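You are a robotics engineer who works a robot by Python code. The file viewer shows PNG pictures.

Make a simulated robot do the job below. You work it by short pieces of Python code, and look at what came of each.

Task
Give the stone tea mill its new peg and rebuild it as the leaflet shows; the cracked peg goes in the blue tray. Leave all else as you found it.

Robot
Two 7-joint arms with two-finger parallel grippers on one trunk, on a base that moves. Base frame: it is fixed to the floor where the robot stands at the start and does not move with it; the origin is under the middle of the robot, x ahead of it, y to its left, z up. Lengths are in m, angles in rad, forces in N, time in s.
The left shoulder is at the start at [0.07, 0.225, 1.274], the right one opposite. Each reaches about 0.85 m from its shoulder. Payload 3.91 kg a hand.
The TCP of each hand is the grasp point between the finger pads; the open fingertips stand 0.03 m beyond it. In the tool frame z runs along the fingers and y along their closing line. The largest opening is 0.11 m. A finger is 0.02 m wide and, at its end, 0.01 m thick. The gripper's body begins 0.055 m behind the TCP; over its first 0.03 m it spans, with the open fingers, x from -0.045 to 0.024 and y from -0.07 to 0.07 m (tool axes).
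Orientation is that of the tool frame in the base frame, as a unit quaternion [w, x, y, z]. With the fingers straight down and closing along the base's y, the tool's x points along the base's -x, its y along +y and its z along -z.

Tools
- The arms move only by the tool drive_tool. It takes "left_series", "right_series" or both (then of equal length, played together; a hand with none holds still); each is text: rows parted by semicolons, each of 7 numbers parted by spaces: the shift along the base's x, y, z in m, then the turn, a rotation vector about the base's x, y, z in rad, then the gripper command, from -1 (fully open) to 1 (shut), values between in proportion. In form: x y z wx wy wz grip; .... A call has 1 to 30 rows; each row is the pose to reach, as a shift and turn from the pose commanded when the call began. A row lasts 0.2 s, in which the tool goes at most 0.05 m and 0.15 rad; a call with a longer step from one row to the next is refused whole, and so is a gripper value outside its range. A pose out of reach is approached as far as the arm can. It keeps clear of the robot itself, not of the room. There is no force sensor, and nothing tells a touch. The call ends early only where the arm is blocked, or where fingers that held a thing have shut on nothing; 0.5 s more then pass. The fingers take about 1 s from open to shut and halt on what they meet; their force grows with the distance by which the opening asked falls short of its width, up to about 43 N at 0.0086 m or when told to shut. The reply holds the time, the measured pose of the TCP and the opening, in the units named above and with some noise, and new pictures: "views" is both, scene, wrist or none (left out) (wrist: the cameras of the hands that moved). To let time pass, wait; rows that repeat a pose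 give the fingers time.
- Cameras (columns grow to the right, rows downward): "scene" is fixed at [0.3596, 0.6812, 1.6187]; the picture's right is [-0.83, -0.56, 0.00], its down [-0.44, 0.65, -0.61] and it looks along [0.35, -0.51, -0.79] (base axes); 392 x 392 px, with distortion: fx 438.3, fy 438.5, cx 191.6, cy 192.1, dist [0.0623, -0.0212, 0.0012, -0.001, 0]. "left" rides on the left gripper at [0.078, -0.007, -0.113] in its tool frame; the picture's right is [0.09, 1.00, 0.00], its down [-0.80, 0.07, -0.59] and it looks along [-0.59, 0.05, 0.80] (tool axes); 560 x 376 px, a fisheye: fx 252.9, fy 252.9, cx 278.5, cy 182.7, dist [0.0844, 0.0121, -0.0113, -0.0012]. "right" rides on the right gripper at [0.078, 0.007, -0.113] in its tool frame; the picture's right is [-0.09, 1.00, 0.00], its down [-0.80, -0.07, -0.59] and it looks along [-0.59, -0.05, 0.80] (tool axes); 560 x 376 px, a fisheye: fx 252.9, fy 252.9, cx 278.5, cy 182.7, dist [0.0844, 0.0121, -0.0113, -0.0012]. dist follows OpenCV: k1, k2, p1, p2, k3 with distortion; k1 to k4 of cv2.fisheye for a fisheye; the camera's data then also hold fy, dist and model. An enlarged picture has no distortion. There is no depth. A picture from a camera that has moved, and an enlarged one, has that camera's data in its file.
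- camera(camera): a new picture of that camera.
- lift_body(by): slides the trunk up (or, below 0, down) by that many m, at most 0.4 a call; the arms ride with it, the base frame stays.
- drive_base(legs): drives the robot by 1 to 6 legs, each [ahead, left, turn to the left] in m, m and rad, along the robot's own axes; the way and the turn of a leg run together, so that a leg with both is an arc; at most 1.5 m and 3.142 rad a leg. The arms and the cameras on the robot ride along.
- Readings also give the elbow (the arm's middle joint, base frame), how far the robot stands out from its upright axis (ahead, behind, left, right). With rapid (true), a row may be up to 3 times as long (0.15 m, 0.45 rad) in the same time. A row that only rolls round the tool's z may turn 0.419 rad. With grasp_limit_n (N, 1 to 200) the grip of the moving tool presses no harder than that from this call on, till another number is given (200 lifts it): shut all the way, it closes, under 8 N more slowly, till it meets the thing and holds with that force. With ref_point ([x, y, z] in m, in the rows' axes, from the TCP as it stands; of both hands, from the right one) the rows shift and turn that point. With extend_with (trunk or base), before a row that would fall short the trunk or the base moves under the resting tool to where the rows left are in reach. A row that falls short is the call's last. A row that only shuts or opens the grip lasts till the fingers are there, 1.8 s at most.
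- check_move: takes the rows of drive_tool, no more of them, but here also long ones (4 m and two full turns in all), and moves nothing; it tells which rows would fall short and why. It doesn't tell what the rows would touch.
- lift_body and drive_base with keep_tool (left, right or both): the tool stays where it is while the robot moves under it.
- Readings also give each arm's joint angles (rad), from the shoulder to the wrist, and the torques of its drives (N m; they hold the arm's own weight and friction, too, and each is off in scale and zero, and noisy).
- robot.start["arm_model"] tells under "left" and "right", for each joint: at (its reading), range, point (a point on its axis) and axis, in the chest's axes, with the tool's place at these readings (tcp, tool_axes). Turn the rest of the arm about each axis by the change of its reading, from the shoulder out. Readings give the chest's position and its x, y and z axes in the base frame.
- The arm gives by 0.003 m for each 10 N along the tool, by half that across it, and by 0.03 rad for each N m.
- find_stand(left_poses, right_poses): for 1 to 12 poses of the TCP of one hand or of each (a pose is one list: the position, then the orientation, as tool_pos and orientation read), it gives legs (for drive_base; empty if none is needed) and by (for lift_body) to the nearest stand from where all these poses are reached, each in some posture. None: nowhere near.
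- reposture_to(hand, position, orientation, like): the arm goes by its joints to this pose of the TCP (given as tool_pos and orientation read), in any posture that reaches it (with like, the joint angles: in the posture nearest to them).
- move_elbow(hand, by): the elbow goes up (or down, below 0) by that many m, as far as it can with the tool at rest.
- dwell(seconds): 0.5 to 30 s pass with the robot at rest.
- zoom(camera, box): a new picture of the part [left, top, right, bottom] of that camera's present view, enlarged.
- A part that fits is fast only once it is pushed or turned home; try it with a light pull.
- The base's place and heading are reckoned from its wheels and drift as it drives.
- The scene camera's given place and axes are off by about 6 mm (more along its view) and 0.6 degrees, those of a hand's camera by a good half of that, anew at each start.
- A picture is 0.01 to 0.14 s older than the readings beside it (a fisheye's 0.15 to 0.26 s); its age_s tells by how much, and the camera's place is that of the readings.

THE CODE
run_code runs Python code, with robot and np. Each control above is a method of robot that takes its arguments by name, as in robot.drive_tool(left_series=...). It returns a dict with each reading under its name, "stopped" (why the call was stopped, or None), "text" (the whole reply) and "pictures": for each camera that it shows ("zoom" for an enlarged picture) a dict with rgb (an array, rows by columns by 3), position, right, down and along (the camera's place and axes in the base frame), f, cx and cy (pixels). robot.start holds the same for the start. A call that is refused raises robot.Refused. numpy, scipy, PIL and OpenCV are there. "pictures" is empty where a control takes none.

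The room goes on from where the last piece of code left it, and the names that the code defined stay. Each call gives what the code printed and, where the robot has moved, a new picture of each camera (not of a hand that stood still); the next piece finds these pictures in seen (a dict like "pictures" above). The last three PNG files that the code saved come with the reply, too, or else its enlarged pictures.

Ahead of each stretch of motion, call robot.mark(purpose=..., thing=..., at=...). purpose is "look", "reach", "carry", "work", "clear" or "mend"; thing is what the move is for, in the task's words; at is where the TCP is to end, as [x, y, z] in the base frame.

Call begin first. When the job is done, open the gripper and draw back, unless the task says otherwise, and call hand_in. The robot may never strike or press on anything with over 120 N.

Request:
begin()

```text
The code runs in /workdir/runs/start0.
t: 0.0
left_tool_pos: [0.3221, 0.3973, 1.1262]
left_orientation: [0.0, -0.001, 1.0, -0.001]
left_finger_gap: 0.1102
left_joint angles: [0.276, 2.246, -0.215, 2.262, -1.206, 0.559, 2.199]
left_joint torques: [5.61, 8.42, 4.48, -3.65, -0.11, 0.05, 0.03]
left_elbow: [0.0389, 0.4598, 1.4563]
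right_tool_pos: [0.4423, 0.0278, 1.1209]
right_orientation: [0.0, 0.0, 1.0, -0.001]
right_finger_gap: 0.11
right_joint angles: [2.41, 0.024, -2.176, 1.723, -0.867, 0.745, -3.005]
right_joint torques: [13.51, 5.6, 4.94, -6.02, -0.07, 0.04, -0.18]
right_elbow: [0.2801, -0.216, 1.4918]
trunk travel left (down, up): [-0.769, 0.171]
robot x, y, heading: [-0.0016, -0.0017, 0.001]
stands out: [0.489, 0.265, 0.544, 0.29]
chest position: [0.0038, 0.0019, 1.2752]
chest axes: [[1.0, 0.0, -0.003], [0.0, 1.0, -0.0019], [0.003, 0.0019, 1.0]]
at 0 s; pictures: scene, right, left
```

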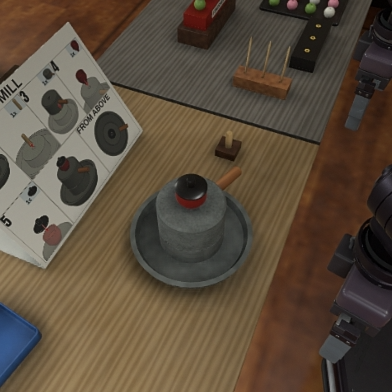

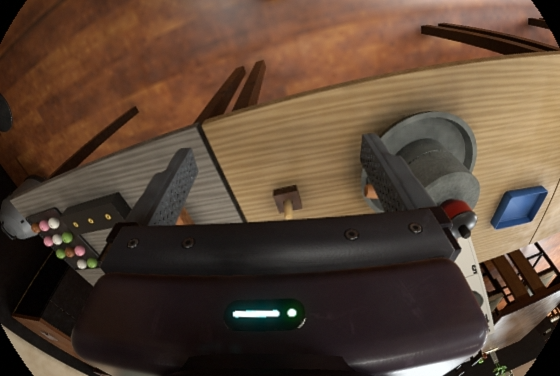

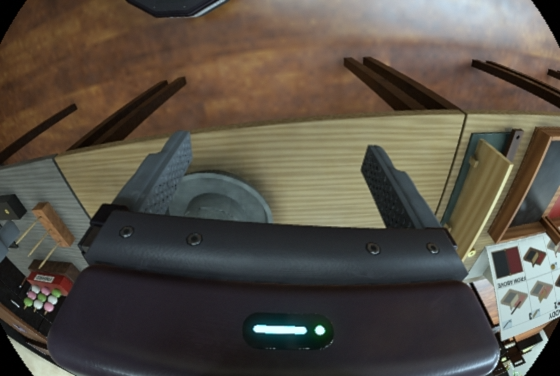

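```python
from PIL import Image
import cv2
def Z(cam, box, name=None):
    r = robot.zoom(camera=cam, box=box)
    p = r['pictures']['zoom']
    if name: Image.fromarray(p['rgb']).save(name)
    return p
p1=Z('scene',[0,10,150,160],'a.png')
p2=Z('scene',[0,130,150,280],'b.png')
p3=Z('scene',[120,120,290,290],'c.png')
print({k:v for k,v in p1.items() if k!='rgb'}, p1['rgb'].shape)
print(robot.start.keys())
print(robot.start['arm_model'])
print({k:{a:b for a,b in v.items() if a!='rgb'} for k,v in robot.start['pictures'].items()})
```

```text
{'position': array([0.3596, 0.6812, 1.6187]), 'right': array([-0.8267, -0.5627,  0.    ]), 'down': array([-0.4438,  0.652 , -0.6148]), 'along': array([ 0.346 , -0.5082, -0.7887]), 'f': 1156.8, 'cx': 499.9, 'cy': 475.9, 'age_s': 0.052} (392, 392, 3)
dict_keys(['stopped', 'text', 't', 'left_tool_pos', 'left_orientation', 'left_finger_gap', 'left_joint angles', 'left_joint torques', 'left_elbow', 'right_tool_pos', 'right_orientation', 'right_finger_gap', 'right_joint angles', 'right_joint torques', 'right_elbow', 'trunk travel left (down, up)', 'robot x, y, heading', 'stands out', 'chest position', 'chest axes', 'pictures', 'arm_model'])
{'left': {'at': [0.27559, 2.24572, -0.2138, 2.2616, -1.20532, 0.55868, 2.19946], 'range': [[-1.15192, 2.96706], [-0.40143, 2.56563], [-2.56563, 2.56563], [0.03491, 2.51327], [-1.46608, 1.46608], [-2.00713, 2.00713], [-3.00197, 3.00197]], 'point': [[0.0661, 0.1526, 0.0007], [0.0661, 0.2226, 0.0008], [0.0507, 0.2927, 0.055], [0.0343, 0.4591, 0.1837], [0.2918, 0.3603, 0.1091], [0.3155, 0.3926, 0.0457], [0.3158, 0.3927, -0.0093]], 'axis': [[0.0, -1.0, -0.0019], [0.9614, -0.0005, 0.275], [0.1718, -0.7796, -0.6023], [0.0058, 0.6121, -0.7907], [-0.4952, -0.6852, -0.5341], [-0.8093, 0.5874, -0.0032], [-0.0053, -0.0019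, 1.0]], 'slides': [False, False, False, False, False, False, False], 'tcp': [0.3165, 0.393, -0.1443], 'tool_axes': [[-1.0, -0.0009, -0.0053], [-0.0009, 1.0, 0.0019], [0.0053, 0.0019, -1.0]]}, 'right': {'at': [2.40978, 0.02478, -2.17677, 1.72177, -0.86813, 0.74578, -3.00563], 'range': [[-1.15192, 2.96706], [-0.40143, 2.56563], [-2.56563, 2.56563], [0.03491, 2.51327], [-1.46608, 1.46608], [-2.00713, 2.00713], [-3.00197, 3.00197]], 'point': [[0.0661, -0.1574, 0.0001], [0.0661, -0.2274, 0.0], [0.126, -0.2298, 0.0671], [0.2746, -0.2188, 0.2164], [0.3841, 0.0159, 0.0959], [0.4348, 0.023, 0.0411], [0.4351, 0.0232, -0.0139]], 'axis': [[0.0, -1.0, -0.0019], [0.7459, 0.0013, -0.666], [0.6658, -0.0262, 0.7457], [-0.6037, 0.5684, 0.559], [0.7242, 0.0978, 0.6826], [-0.1358, 0.9907, 0.0021], [0.0052, 0.0028, -1.0]], 'slides': [False, False, False, False, False, False, False], 'tcp': [0.4358, 0.0235, -0.1489], 'tool_axes': [[-1.0, -0.0002, -0.0052], [-0.0002, 1.0, 0.0028], [0.0052, 0.0028, -1.0]]}}
{'scene': {'position': array([0.3596, 0.6812, 1.6187]), 'right': array([-0.8267, -0.5627,  0.    ]), 'down': array([-0.4438,  0.652 , -0.6148]), 'along': array([ 0.346 , -0.5082, -0.7887]), 'f': 438.3, 'cx': 191.6, 'cy': 192.1, 'fy': 438.5, 'dist': array([ 0.0623, -0.0212,  0.0012, -0.001 ,  0.    ]), 'model': 'radial', 'age_s': 0.052}, 'right': {'position': array([0.3636, 0.0356, 1.2352]), 'right': array([ 0.0878,  0.9961, -0.0025]), 'down': array([ 0.8016, -0.0692,  0.5939]), 'along': array([ 0.5914, -0.0541, -0.8046]), 'f': 252.9, 'cx': 278.5, 'cy': 182.7, 'fy': 252.9, 'dist': array([ 0.0844,  0.0121, -0.0113, -0.0012]), 'model': 'fisheye', 'age_s': 0.249}, 'left': {'position': array([0.2438, 0.3915, 1.2394]), 'right': array([-0.0882,  0.9961, -0.0023]), 'down': array([0.8012, 0.0723, 0.594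 ]), 'along': array([ 0.5919,  0.0506, -0.8045]), 'f': 252.9, 'cx': 278.5, 'cy': 182.7, 'fy': 252.9, 'dist': array([ 0.0844,  0.0121, -0.0113, -0.0012]), 'model': 'fisheye', 'age_s': 0.171}}
at 0 s; pictures: a.png, b.png, c.png
```

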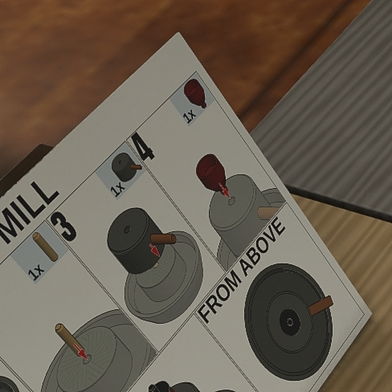

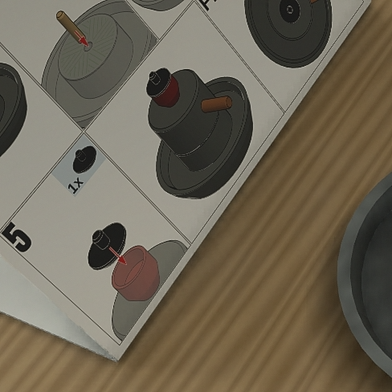

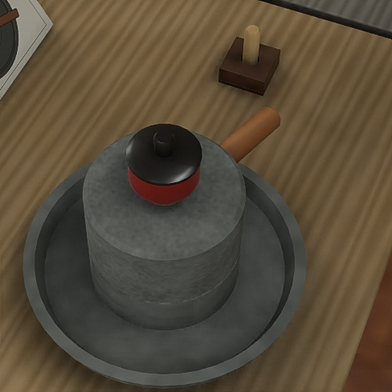

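```python
def mosaic(cam, box, n, m=None):
    m = m or n
    x0,y0,x1,y1=box
    w=(x1-x0)/n; h=(y1-y0)/m
    rows=[]
    for j in range(m):
        rows.append(np.hstack([Z(cam,[x0+i*w,y0+j*h,x0+(i+1)*w,y0+(j+1)*h])['rgb'] for i in range(n)]))
    return np.vstack(rows)
M=mosaic('scene',[0,10,150,285-25],3,5)
print(M.shape)
Image.fromarray(M).save('a.png')
```

```text
(1960, 1176, 3)
at 0 s; pictures: a.png
```

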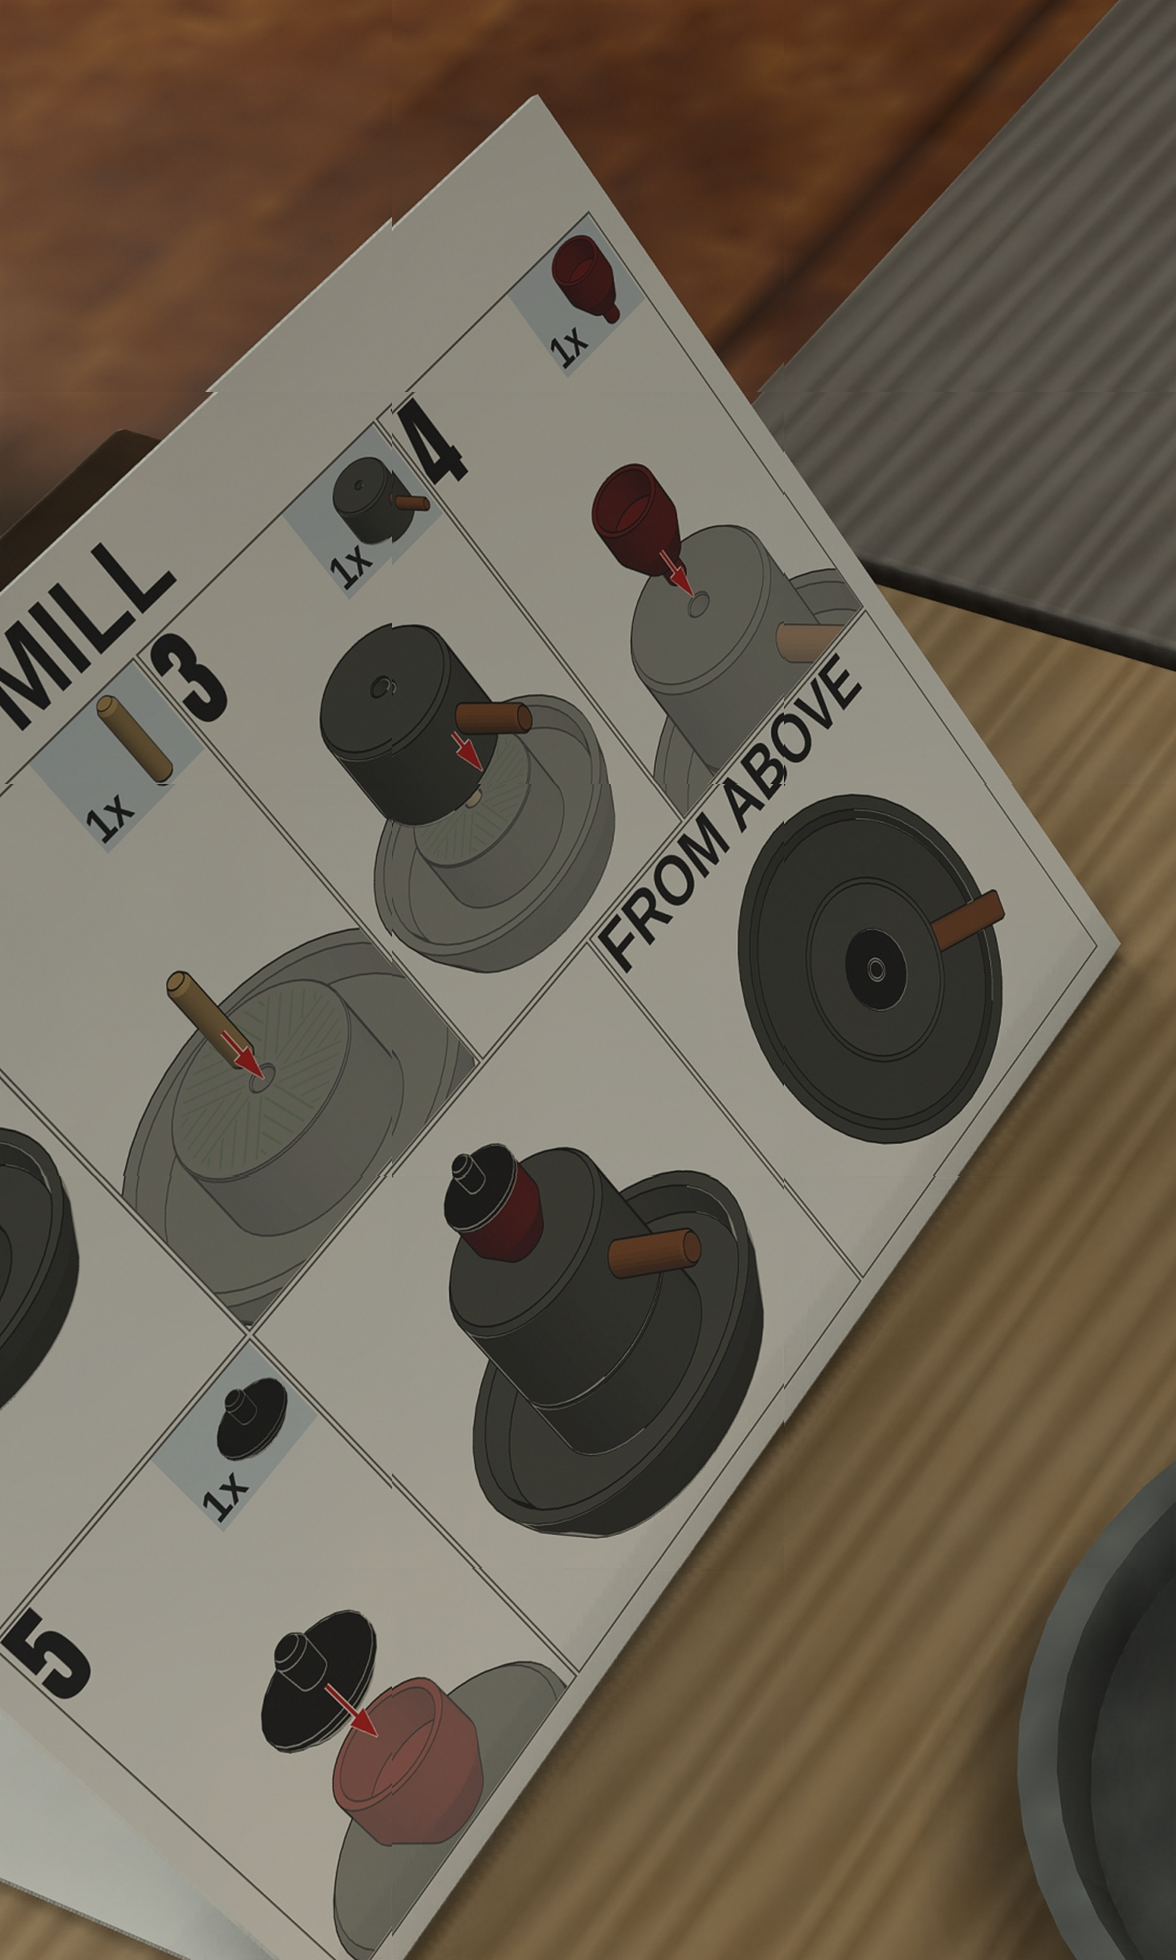

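```python
def ray(p,u,v):
    m=p.get('model')
    if m=='fisheye':
        K=np.array([[p['f'],0,p['cx']],[0,p.get('fy',p['f']),p['cy']],[0,0,1]])
        x,y=cv2.fisheye.undistortPoints(np.array([[[u,v]]],float),K,np.array(p['dist'],float))[0,0]
    elif m=='radial':
        K=np.array([[p['f'],0,p['cx']],[0,p.get('fy',p['f']),p['cy']],[0,0,1]])
        x,y=cv2.undistortPoints(np.array([[[u,v]]],float),K,np.array(p['dist'],float))[0,0]
    else:
        x=(u-p['cx'])/p['f']; y=(v-p['cy'])/p['f']
    d=x*p['right']+y*p['down']+p['along']
    return np.array(p['position'],float), d/np.linalg.norm(d)
def proj(p,P):
    P=np.atleast_2d(np.array(P,float))-p['position']
    c=np.stack([P@p['right'],P@p['down'],P@p['along']],1)
    m=p.get('model')
    if m=='fisheye':
        r=np.hypot(c[:,0],c[:,1]); th=np.arctan2(r,c[:,2]); k=p['dist']
        td=th*(1+k[0]*th**2+k[1]*th**4+k[2]*th**6+k[3]*th**8)
        return np.stack([p['cx']+p['f']*td*c[:,0]/r,p['cy']+p['f']*td*c[:,1]/r],1)
    if m=='radial':
        K=np.array([[p['f'],0,p['cx']],[0,p.get('fy',p['f']),p['cy']],[0,0,1]])
        return cv2.projectPoints(c,np.zeros(3),np.zeros(3),K,np.array(p['dist'],float))[0][:,0]
    return np.stack([p['cx']+p['f']*c[:,0]/c[:,2],p['cy']+p['f']*c[:,1]/c[:,2]],1)
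def onz(p,u,v,z):
    o,d=ray(p,u,v); return o+d*(z-o[2])/d[2]
def tri(*obs):
    A=np.zeros((3,3));b=np.zeros(3);R=[]
    for p,u,v in obs:
        o,d=ray(p,u,v); M=np.eye(3)-np.outer(d,d);A+=M;b+=M@o;R.append((o,M))
    X=np.linalg.solve(A,b)
    return X,[float(np.linalg.norm(M@(X-o))) for o,M in R]
def info(p): return {k:v for k,v in p.items() if k!='rgb'}
def save(p,name,s=2,grid=None,gain=1):
    im=p['rgb'] if isinstance(p,dict) else p
    im=np.clip(im.astype(float)*gain,0,255).astype(np.uint8)
    im=cv2.resize(im,None,fx=s,fy=s,interpolation=cv2.INTER_CUBIC)
    Image.fromarray(im).save(name)
s_mill=Z('scene',[145,160,250,265]); save(s_mill,'a.png',3,gain=1.4)
r_mill=Z('right',[350,100,500,250]); save(r_mill,'b.png',2.5); print(info(r_mill), r_mill['rgb'].shape)
r_peg=Z('right',[255,170,320,235]); save(r_peg,'c.png',2); print(info(r_peg))
```

```text
{'position': array([0.3636, 0.0356, 1.2352]), 'right': array([ 0.0878,  0.9961, -0.0025]), 'down': array([ 0.8016, -0.0692,  0.5939]), 'along': array([ 0.5914, -0.0541, -0.8046]), 'f': 668.7, 'cx': -193.1, 'cy': 307.4, 'age_s': 0.249} (560, 560, 3)
{'position': array([0.3636, 0.0356, 1.2352]), 'right': array([ 0.0878,  0.9961, -0.0025]), 'down': array([ 0.8016, -0.0692,  0.5939]), 'along': array([ 0.5914, -0.0541, -0.8046]), 'f': 2089.0, 'cx': 203.5, 'cy': 112.8, 'age_s': 0.249}
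at 0 s; pictures: a.png, b.png, c.png
```

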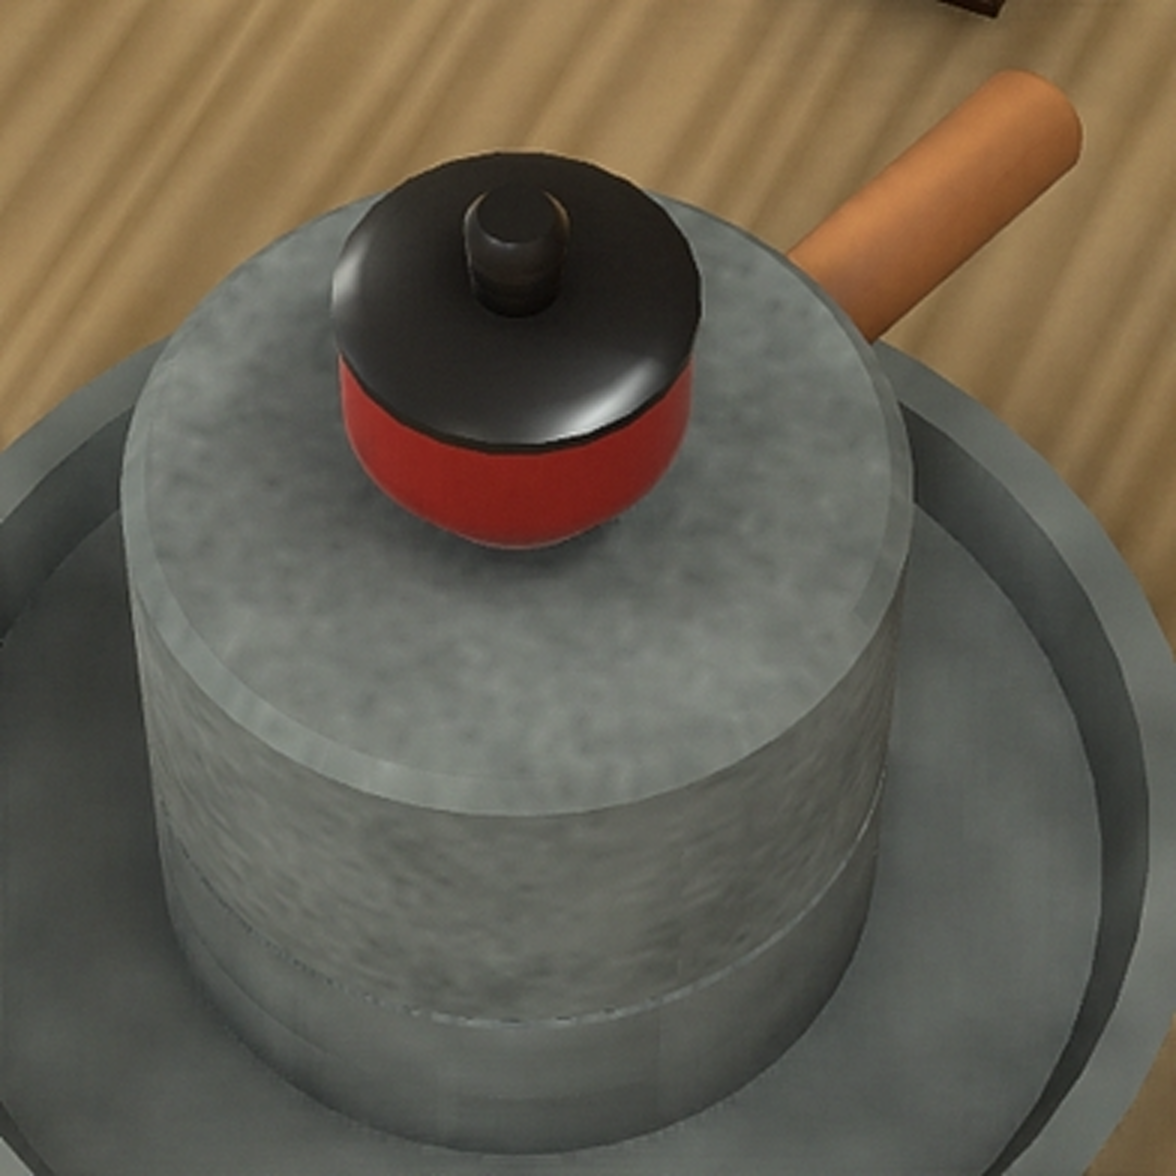

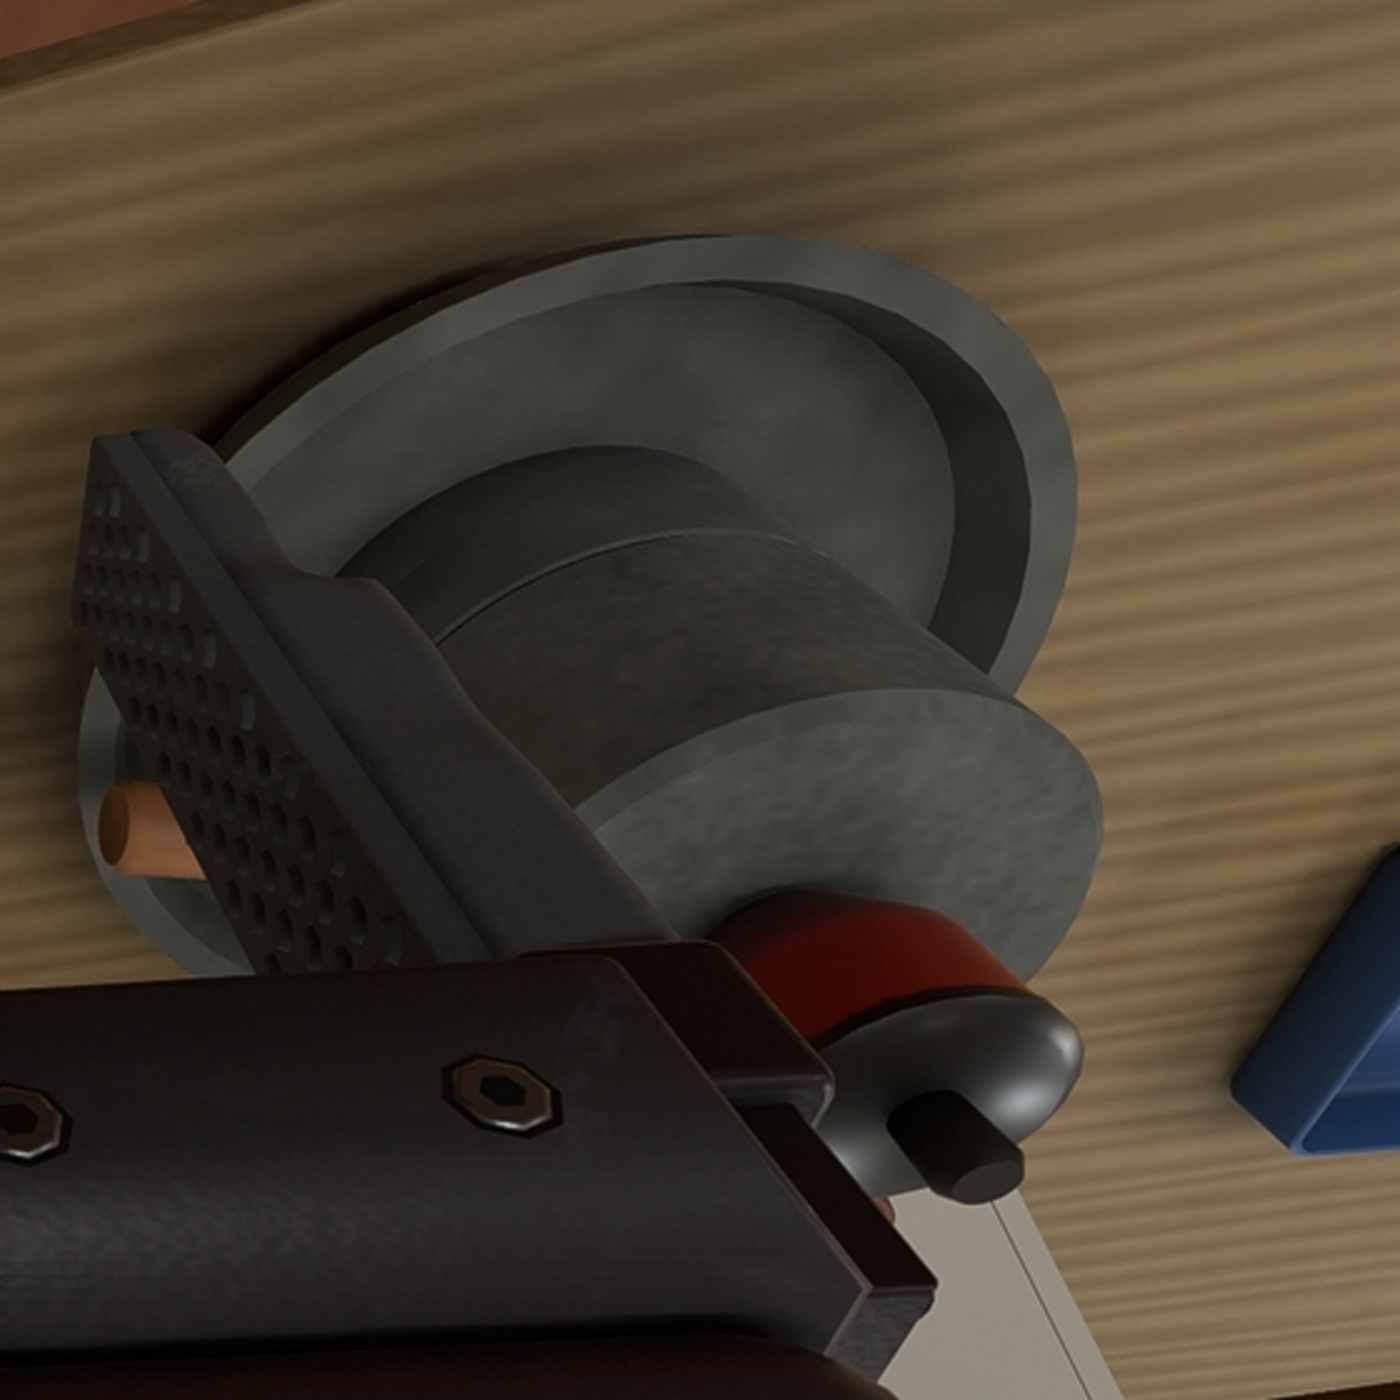

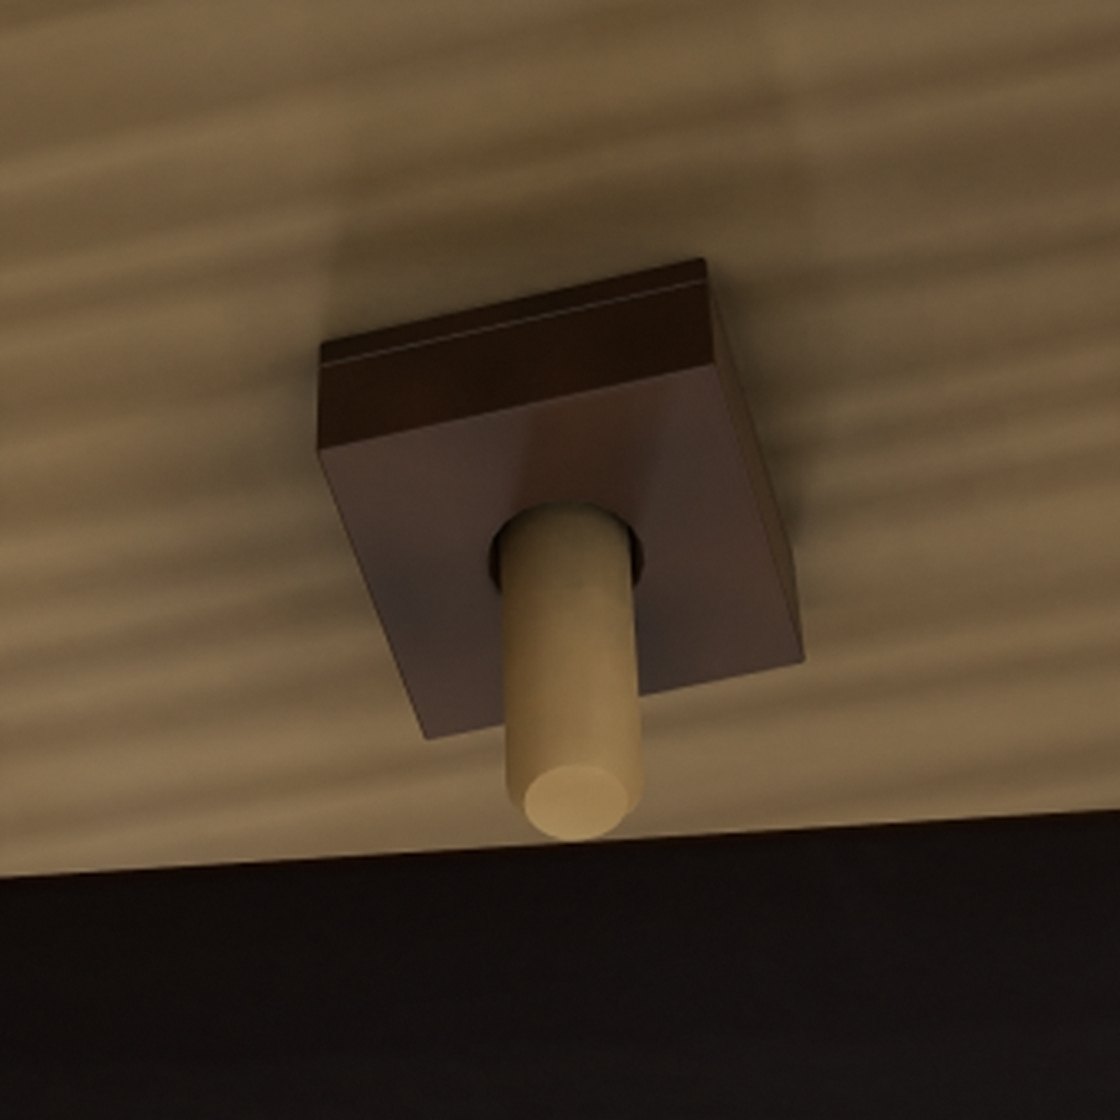

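```python
s_peg=Z('scene',[198,118,258,178]); save(s_peg,'a.png',3,gain=1.4)
l_mill=Z('left',[170,140,290,260]); save(l_mill,'b.png',2)
r_tray=Z('right',[475,165,560,250]); save(r_tray,'c.png',2,gain=1.3)
def S(u,v,s): return ((u+.5)/s-.5,(v+.5)/s-.5)
print(tri((s_mill,*S(515,213,3)),(r_mill,*S(984,1182,2.5))))
print(tri((s_mill,*S(1038,122,3)),(r_mill,*S(114,826,2.5))))
```

```text
(array([0.63177601, 0.28194876, 1.03309997]), [0.001973513476491993, 0.001973513476492114])
(array([0.60896986, 0.14734985, 0.94094942]), [0.0015112099561509775, 0.001511209956151035])
at 0 s; pictures: a.png, b.png, c.png
```

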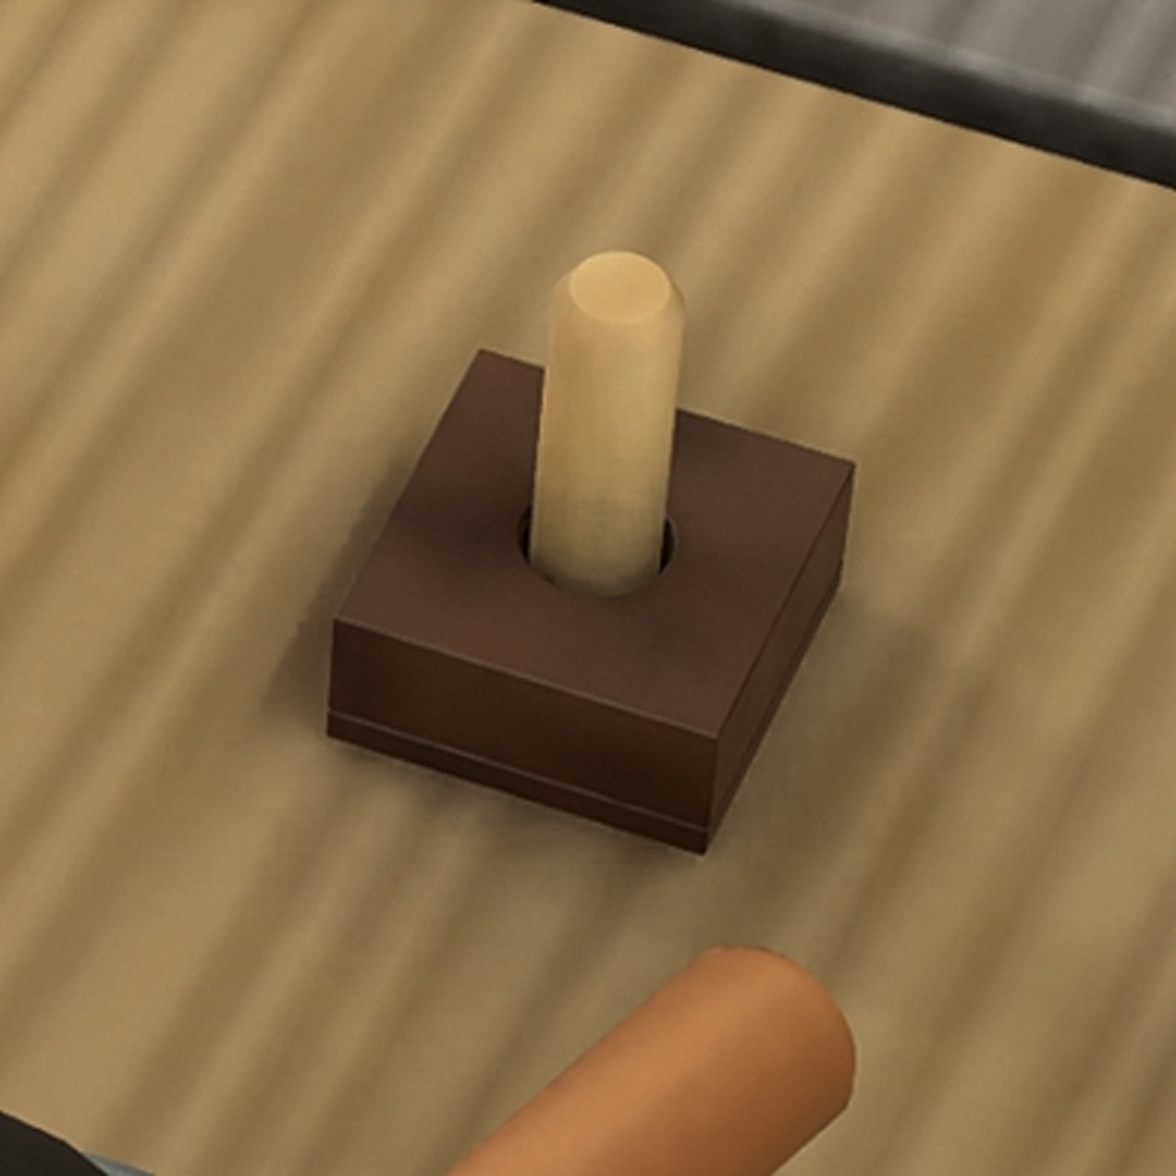

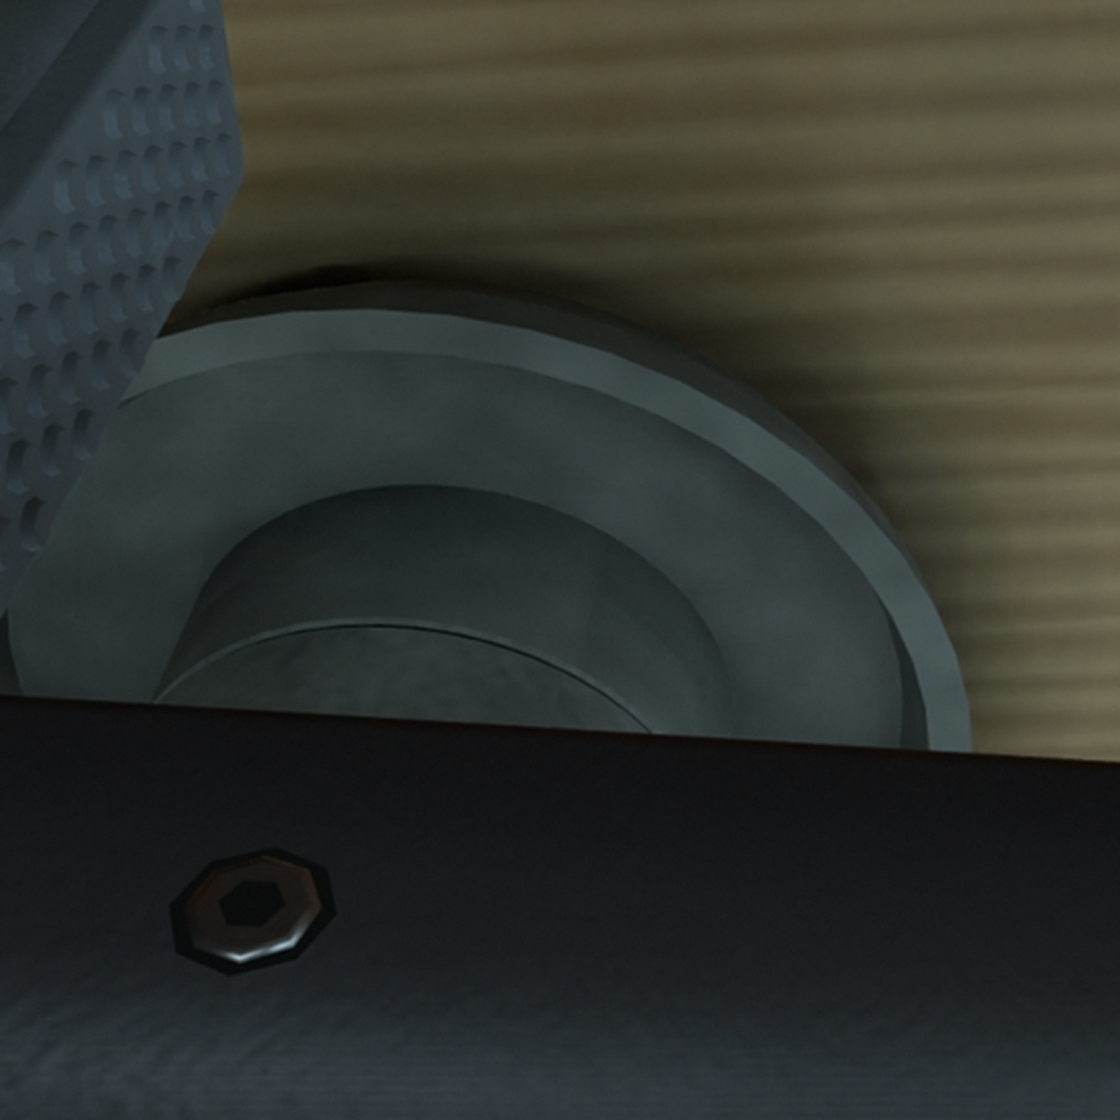

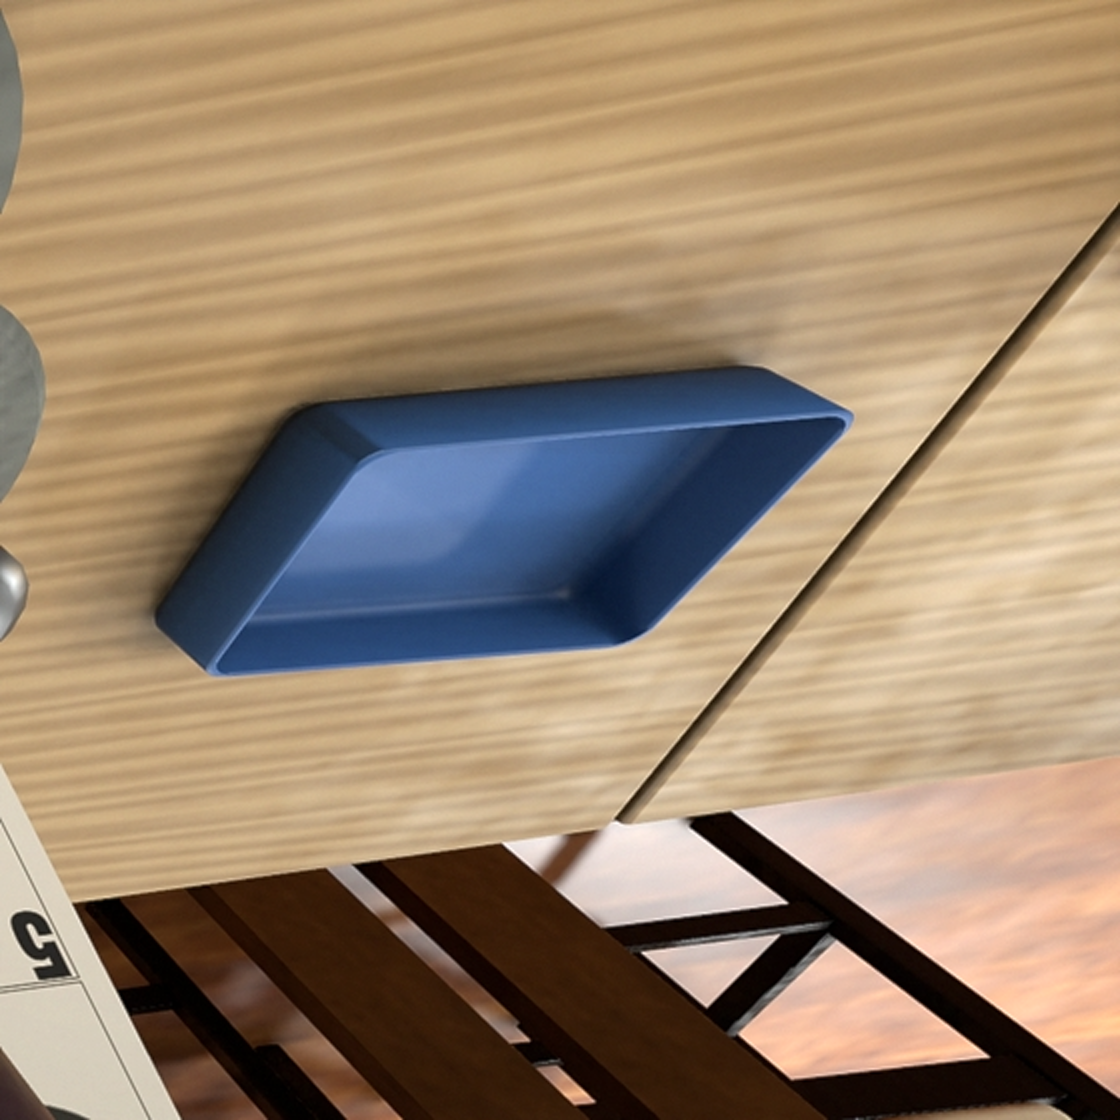

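```python
pairs={'A':((855,463),(319,452)),'B':((718,739),(716,364)),'C':((334,617),(804,660)),'D':((480,349),(427,740)),'A_':((840,585),(321,344)),'B_':((705,855),(705,257)),'top':((619,287),(576,802))}
H={}
for k,(a,b) in pairs.items():
    H[k],e=tri((s_peg,*S(*a,3)),(r_peg,*S(*b,2))); print(k,H[k].round(4),np.round(e,4))
print(np.linalg.norm(H['A']-H['B']),np.linalg.norm(H['C']-H['B']))
from scipy.optimize import least_squares
def fitcirc(obs,x0):
    def res(x):
        r=[]
        for p,s,pts in obs:
            for u,v in pts:
                P=onz(p,*S(u,v,s),x[2]); r.append(np.hypot(P[0]-x[0],P[1]-x[1])-x[3])
        return np.array(r)
    o=least_squares(res,x0); return o.x.round(4), np.abs(o.fun).max().round(4)
top_s=[(122,490),(150,620),(250,742),(400,805),(520,816),(650,798),(780,735),(880,615),(914,490),(880,360),(790,255),(250,240),(165,345)]
top_r=[(580,806),(700,738),(820,698),(920,688),(1010,700),(1080,755),(1103,820),(1085,900),(1040,970)]
print('top',fitcirc([(s_mill,3,top_s),(r_mill,2.5,top_r)],[.63,.28,.97,.06]))
seam_s=[(165,835),(230,922),(350,995),(520,1022),(680,995),(800,915),(870,820)]
seam_r=[(440,642),(520,585),(620,545),(720,532),(800,543)]
seam_l=[(165,695),(230,648),(300,630),(380,625),(480,640),(570,675),(645,728)]
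print('seam',fitcirc([(s_mill,3,seam_s),(r_mill,2.5,seam_r),(l_mill,2,seam_l)],[.63,.28,.9,.06]))
print('seam rl',fitcirc([(r_mill,2.5,seam_r),(l_mill,2,seam_l)],[.63,.28,.9,.06]))
bot_s=[(200,1000),(300,1100),(420,1146),(520,1155),(650,1135),(780,1060),(850,960)]
bot_r=[(345,570),(420,505),(520,460),(620,445),(700,462)]
bot_l=[(215,570),(290,510),(420,485),(550,510),(660,580),(720,660)]
print('bot',fitcirc([(s_mill,3,bot_s),(r_mill,2.5,bot_r),(l_mill,2,bot_l)],[.63,.28,.87,.06]))
rim_r=[(230,460),(400,330),(560,265),(740,236),(900,260),(1020,345),(1078,480),(1050,620),(80,760),(110,900)]
rim_l=[(160,340),(370,308),(600,350),(780,455),(900,575),(968,720)]
rim_s=[(0,450),(160,345),(880,342),(1020,425),(1140,585)]
print('rim',fitcirc([(s_mill,3,rim_s),(r_mill,2.5,rim_r),(l_mill,2,rim_l)],[.63,.28,.87,.12]))
lid_s=[(331,300),(360,222),(430,168),(520,151),(620,175),(685,238),(703,305),(680,380),(610,435),(520,452),(420,428),(355,372)]
lid_r=[(830,1035),(900,998),(980,985),(1050,1003),(1084,1050),(1065,1105)]
print('lid',fitcirc([(s_mill,3,lid_s),(r_mill,2.5,lid_r)],[.63,.28,1.0,.03]))
```

```text
A [ 0.6789 -0.0045  0.8551] [0.0031 0.0031]
B [0.6701 0.0431 0.8538] [0.0027 0.0027]
C [0.7192 0.0517 0.8527] [0.0031 0.0031]
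D [0.7279 0.0039 0.8538] [0.0034 0.0034]
A_ [ 0.6789 -0.0046  0.8338] [0.0028 0.0028]
B_ [0.67  0.043 0.833] [0.0026 0.0026]
top [0.6993 0.0232 0.8958] [0.0035 0.0035]
0.04845486847463041 0.04985694756916458
top (array([0.6333, 0.2809, 0.965 , 0.0664]), np.float64(0.0022))
seam (array([0.6312, 0.2853, 0.8951, 0.0619]), np.float64(0.0042))
seam rl (array([0.6359, 0.2877, 0.8936, 0.0654]), np.float64(0.0007))
bot (array([0.6309, 0.2857, 0.8501, 0.0618]), np.float64(0.0059))
rim (array([0.6338, 0.2835, 0.8687, 0.1251]), np.float64(0.0054))
lid (array([0.6323, 0.2807, 1.0122, 0.0306]), np.float64(0.0025))
at 0 s; pictures: none, as the robot has not moved
```

```python
def topdown(p,z,xr=(0.3,1.1),yr=(-0.3,1.0),res=0.001):
    xs=np.arange(xr[1],xr[0],-res); ys=np.arange(yr[1],yr[0],-res)
    Y,X=np.meshgrid(ys,xs)
    P=np.stack([X.ravel(),Y.ravel(),np.full(X.size,z)],1)
    if p.get('model')=='radial':
        Q=P-p['position']; c=np.stack([Q@p['right'],Q@p['down'],Q@p['along']],1)
        x=c[:,0]/c[:,2]; y=c[:,1]/c[:,2]; r2=np.minimum(x*x+y*y,1); k=p['dist']; g=1+k[0]*r2+k[1]*r2*r2
        uv=np.stack([p['cx']+p['f']*(x*g+2*k[2]*x*y+k[3]*(r2+2*x*x)),p['cy']+p['fy']*(y*g+k[2]*(r2+2*y*y)+2*k[3]*x*y)],1)
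    else: uv=proj(p,P)
    im=cv2.remap(p['rgb'],uv[:,0].reshape(X.shape).astype(np.float32),uv[:,1].reshape(X.shape).astype(np.float32),cv2.INTER_LINEAR)
    im=im.copy()
    for x in np.arange(np.ceil(xr[0]*10)/10,xr[1],0.1):
        r=int(round((xr[1]-x)/res)); cv2.line(im,(0,r),(im.shape[1],r),(255,255,255),1); cv2.putText(im,'%.1f'%x,(2,r-2),0,0.5,(255,255,0),1)
    for y in np.arange(np.ceil(yr[0]*10)/10,yr[1],0.1):
        c=int(round((yr[1]-y)/res)); cv2.line(im,(c,0),(c,im.shape[0]),(255,255,255),1); cv2.putText(im,'%.1f'%y,(c+2,14),0,0.5,(255,255,0),1)
    return im
P0=robot.start['pictures']
save(topdown(P0['scene'],0.833),'a.png',1)
save(topdown(P0['right'],0.833),'b.png',1)
save(topdown(P0['left'],0.833),'c.png',1)
for uv in [(310,405),(760,366),(155,618)]: print(onz(r_tray,*S(*uv,2),0.833))
for uv in [(368,452),(855,412),(635,643),(210,675)]: print(onz(r_tray,*S(*uv,2),0.863))
```

```text
[0.73676372 0.58622056 0.833     ]
[0.73178053 0.73191767 0.833     ]
[0.84710492 0.58805822 0.833     ]
[0.73209697 0.5764326  0.863     ]
[0.72745908 0.72570652 0.863     ]
[0.84064009 0.73333788 0.863     ]
[0.84604376 0.58419931 0.863     ]
at 0 s; pictures: a.png, b.png, c.png
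```

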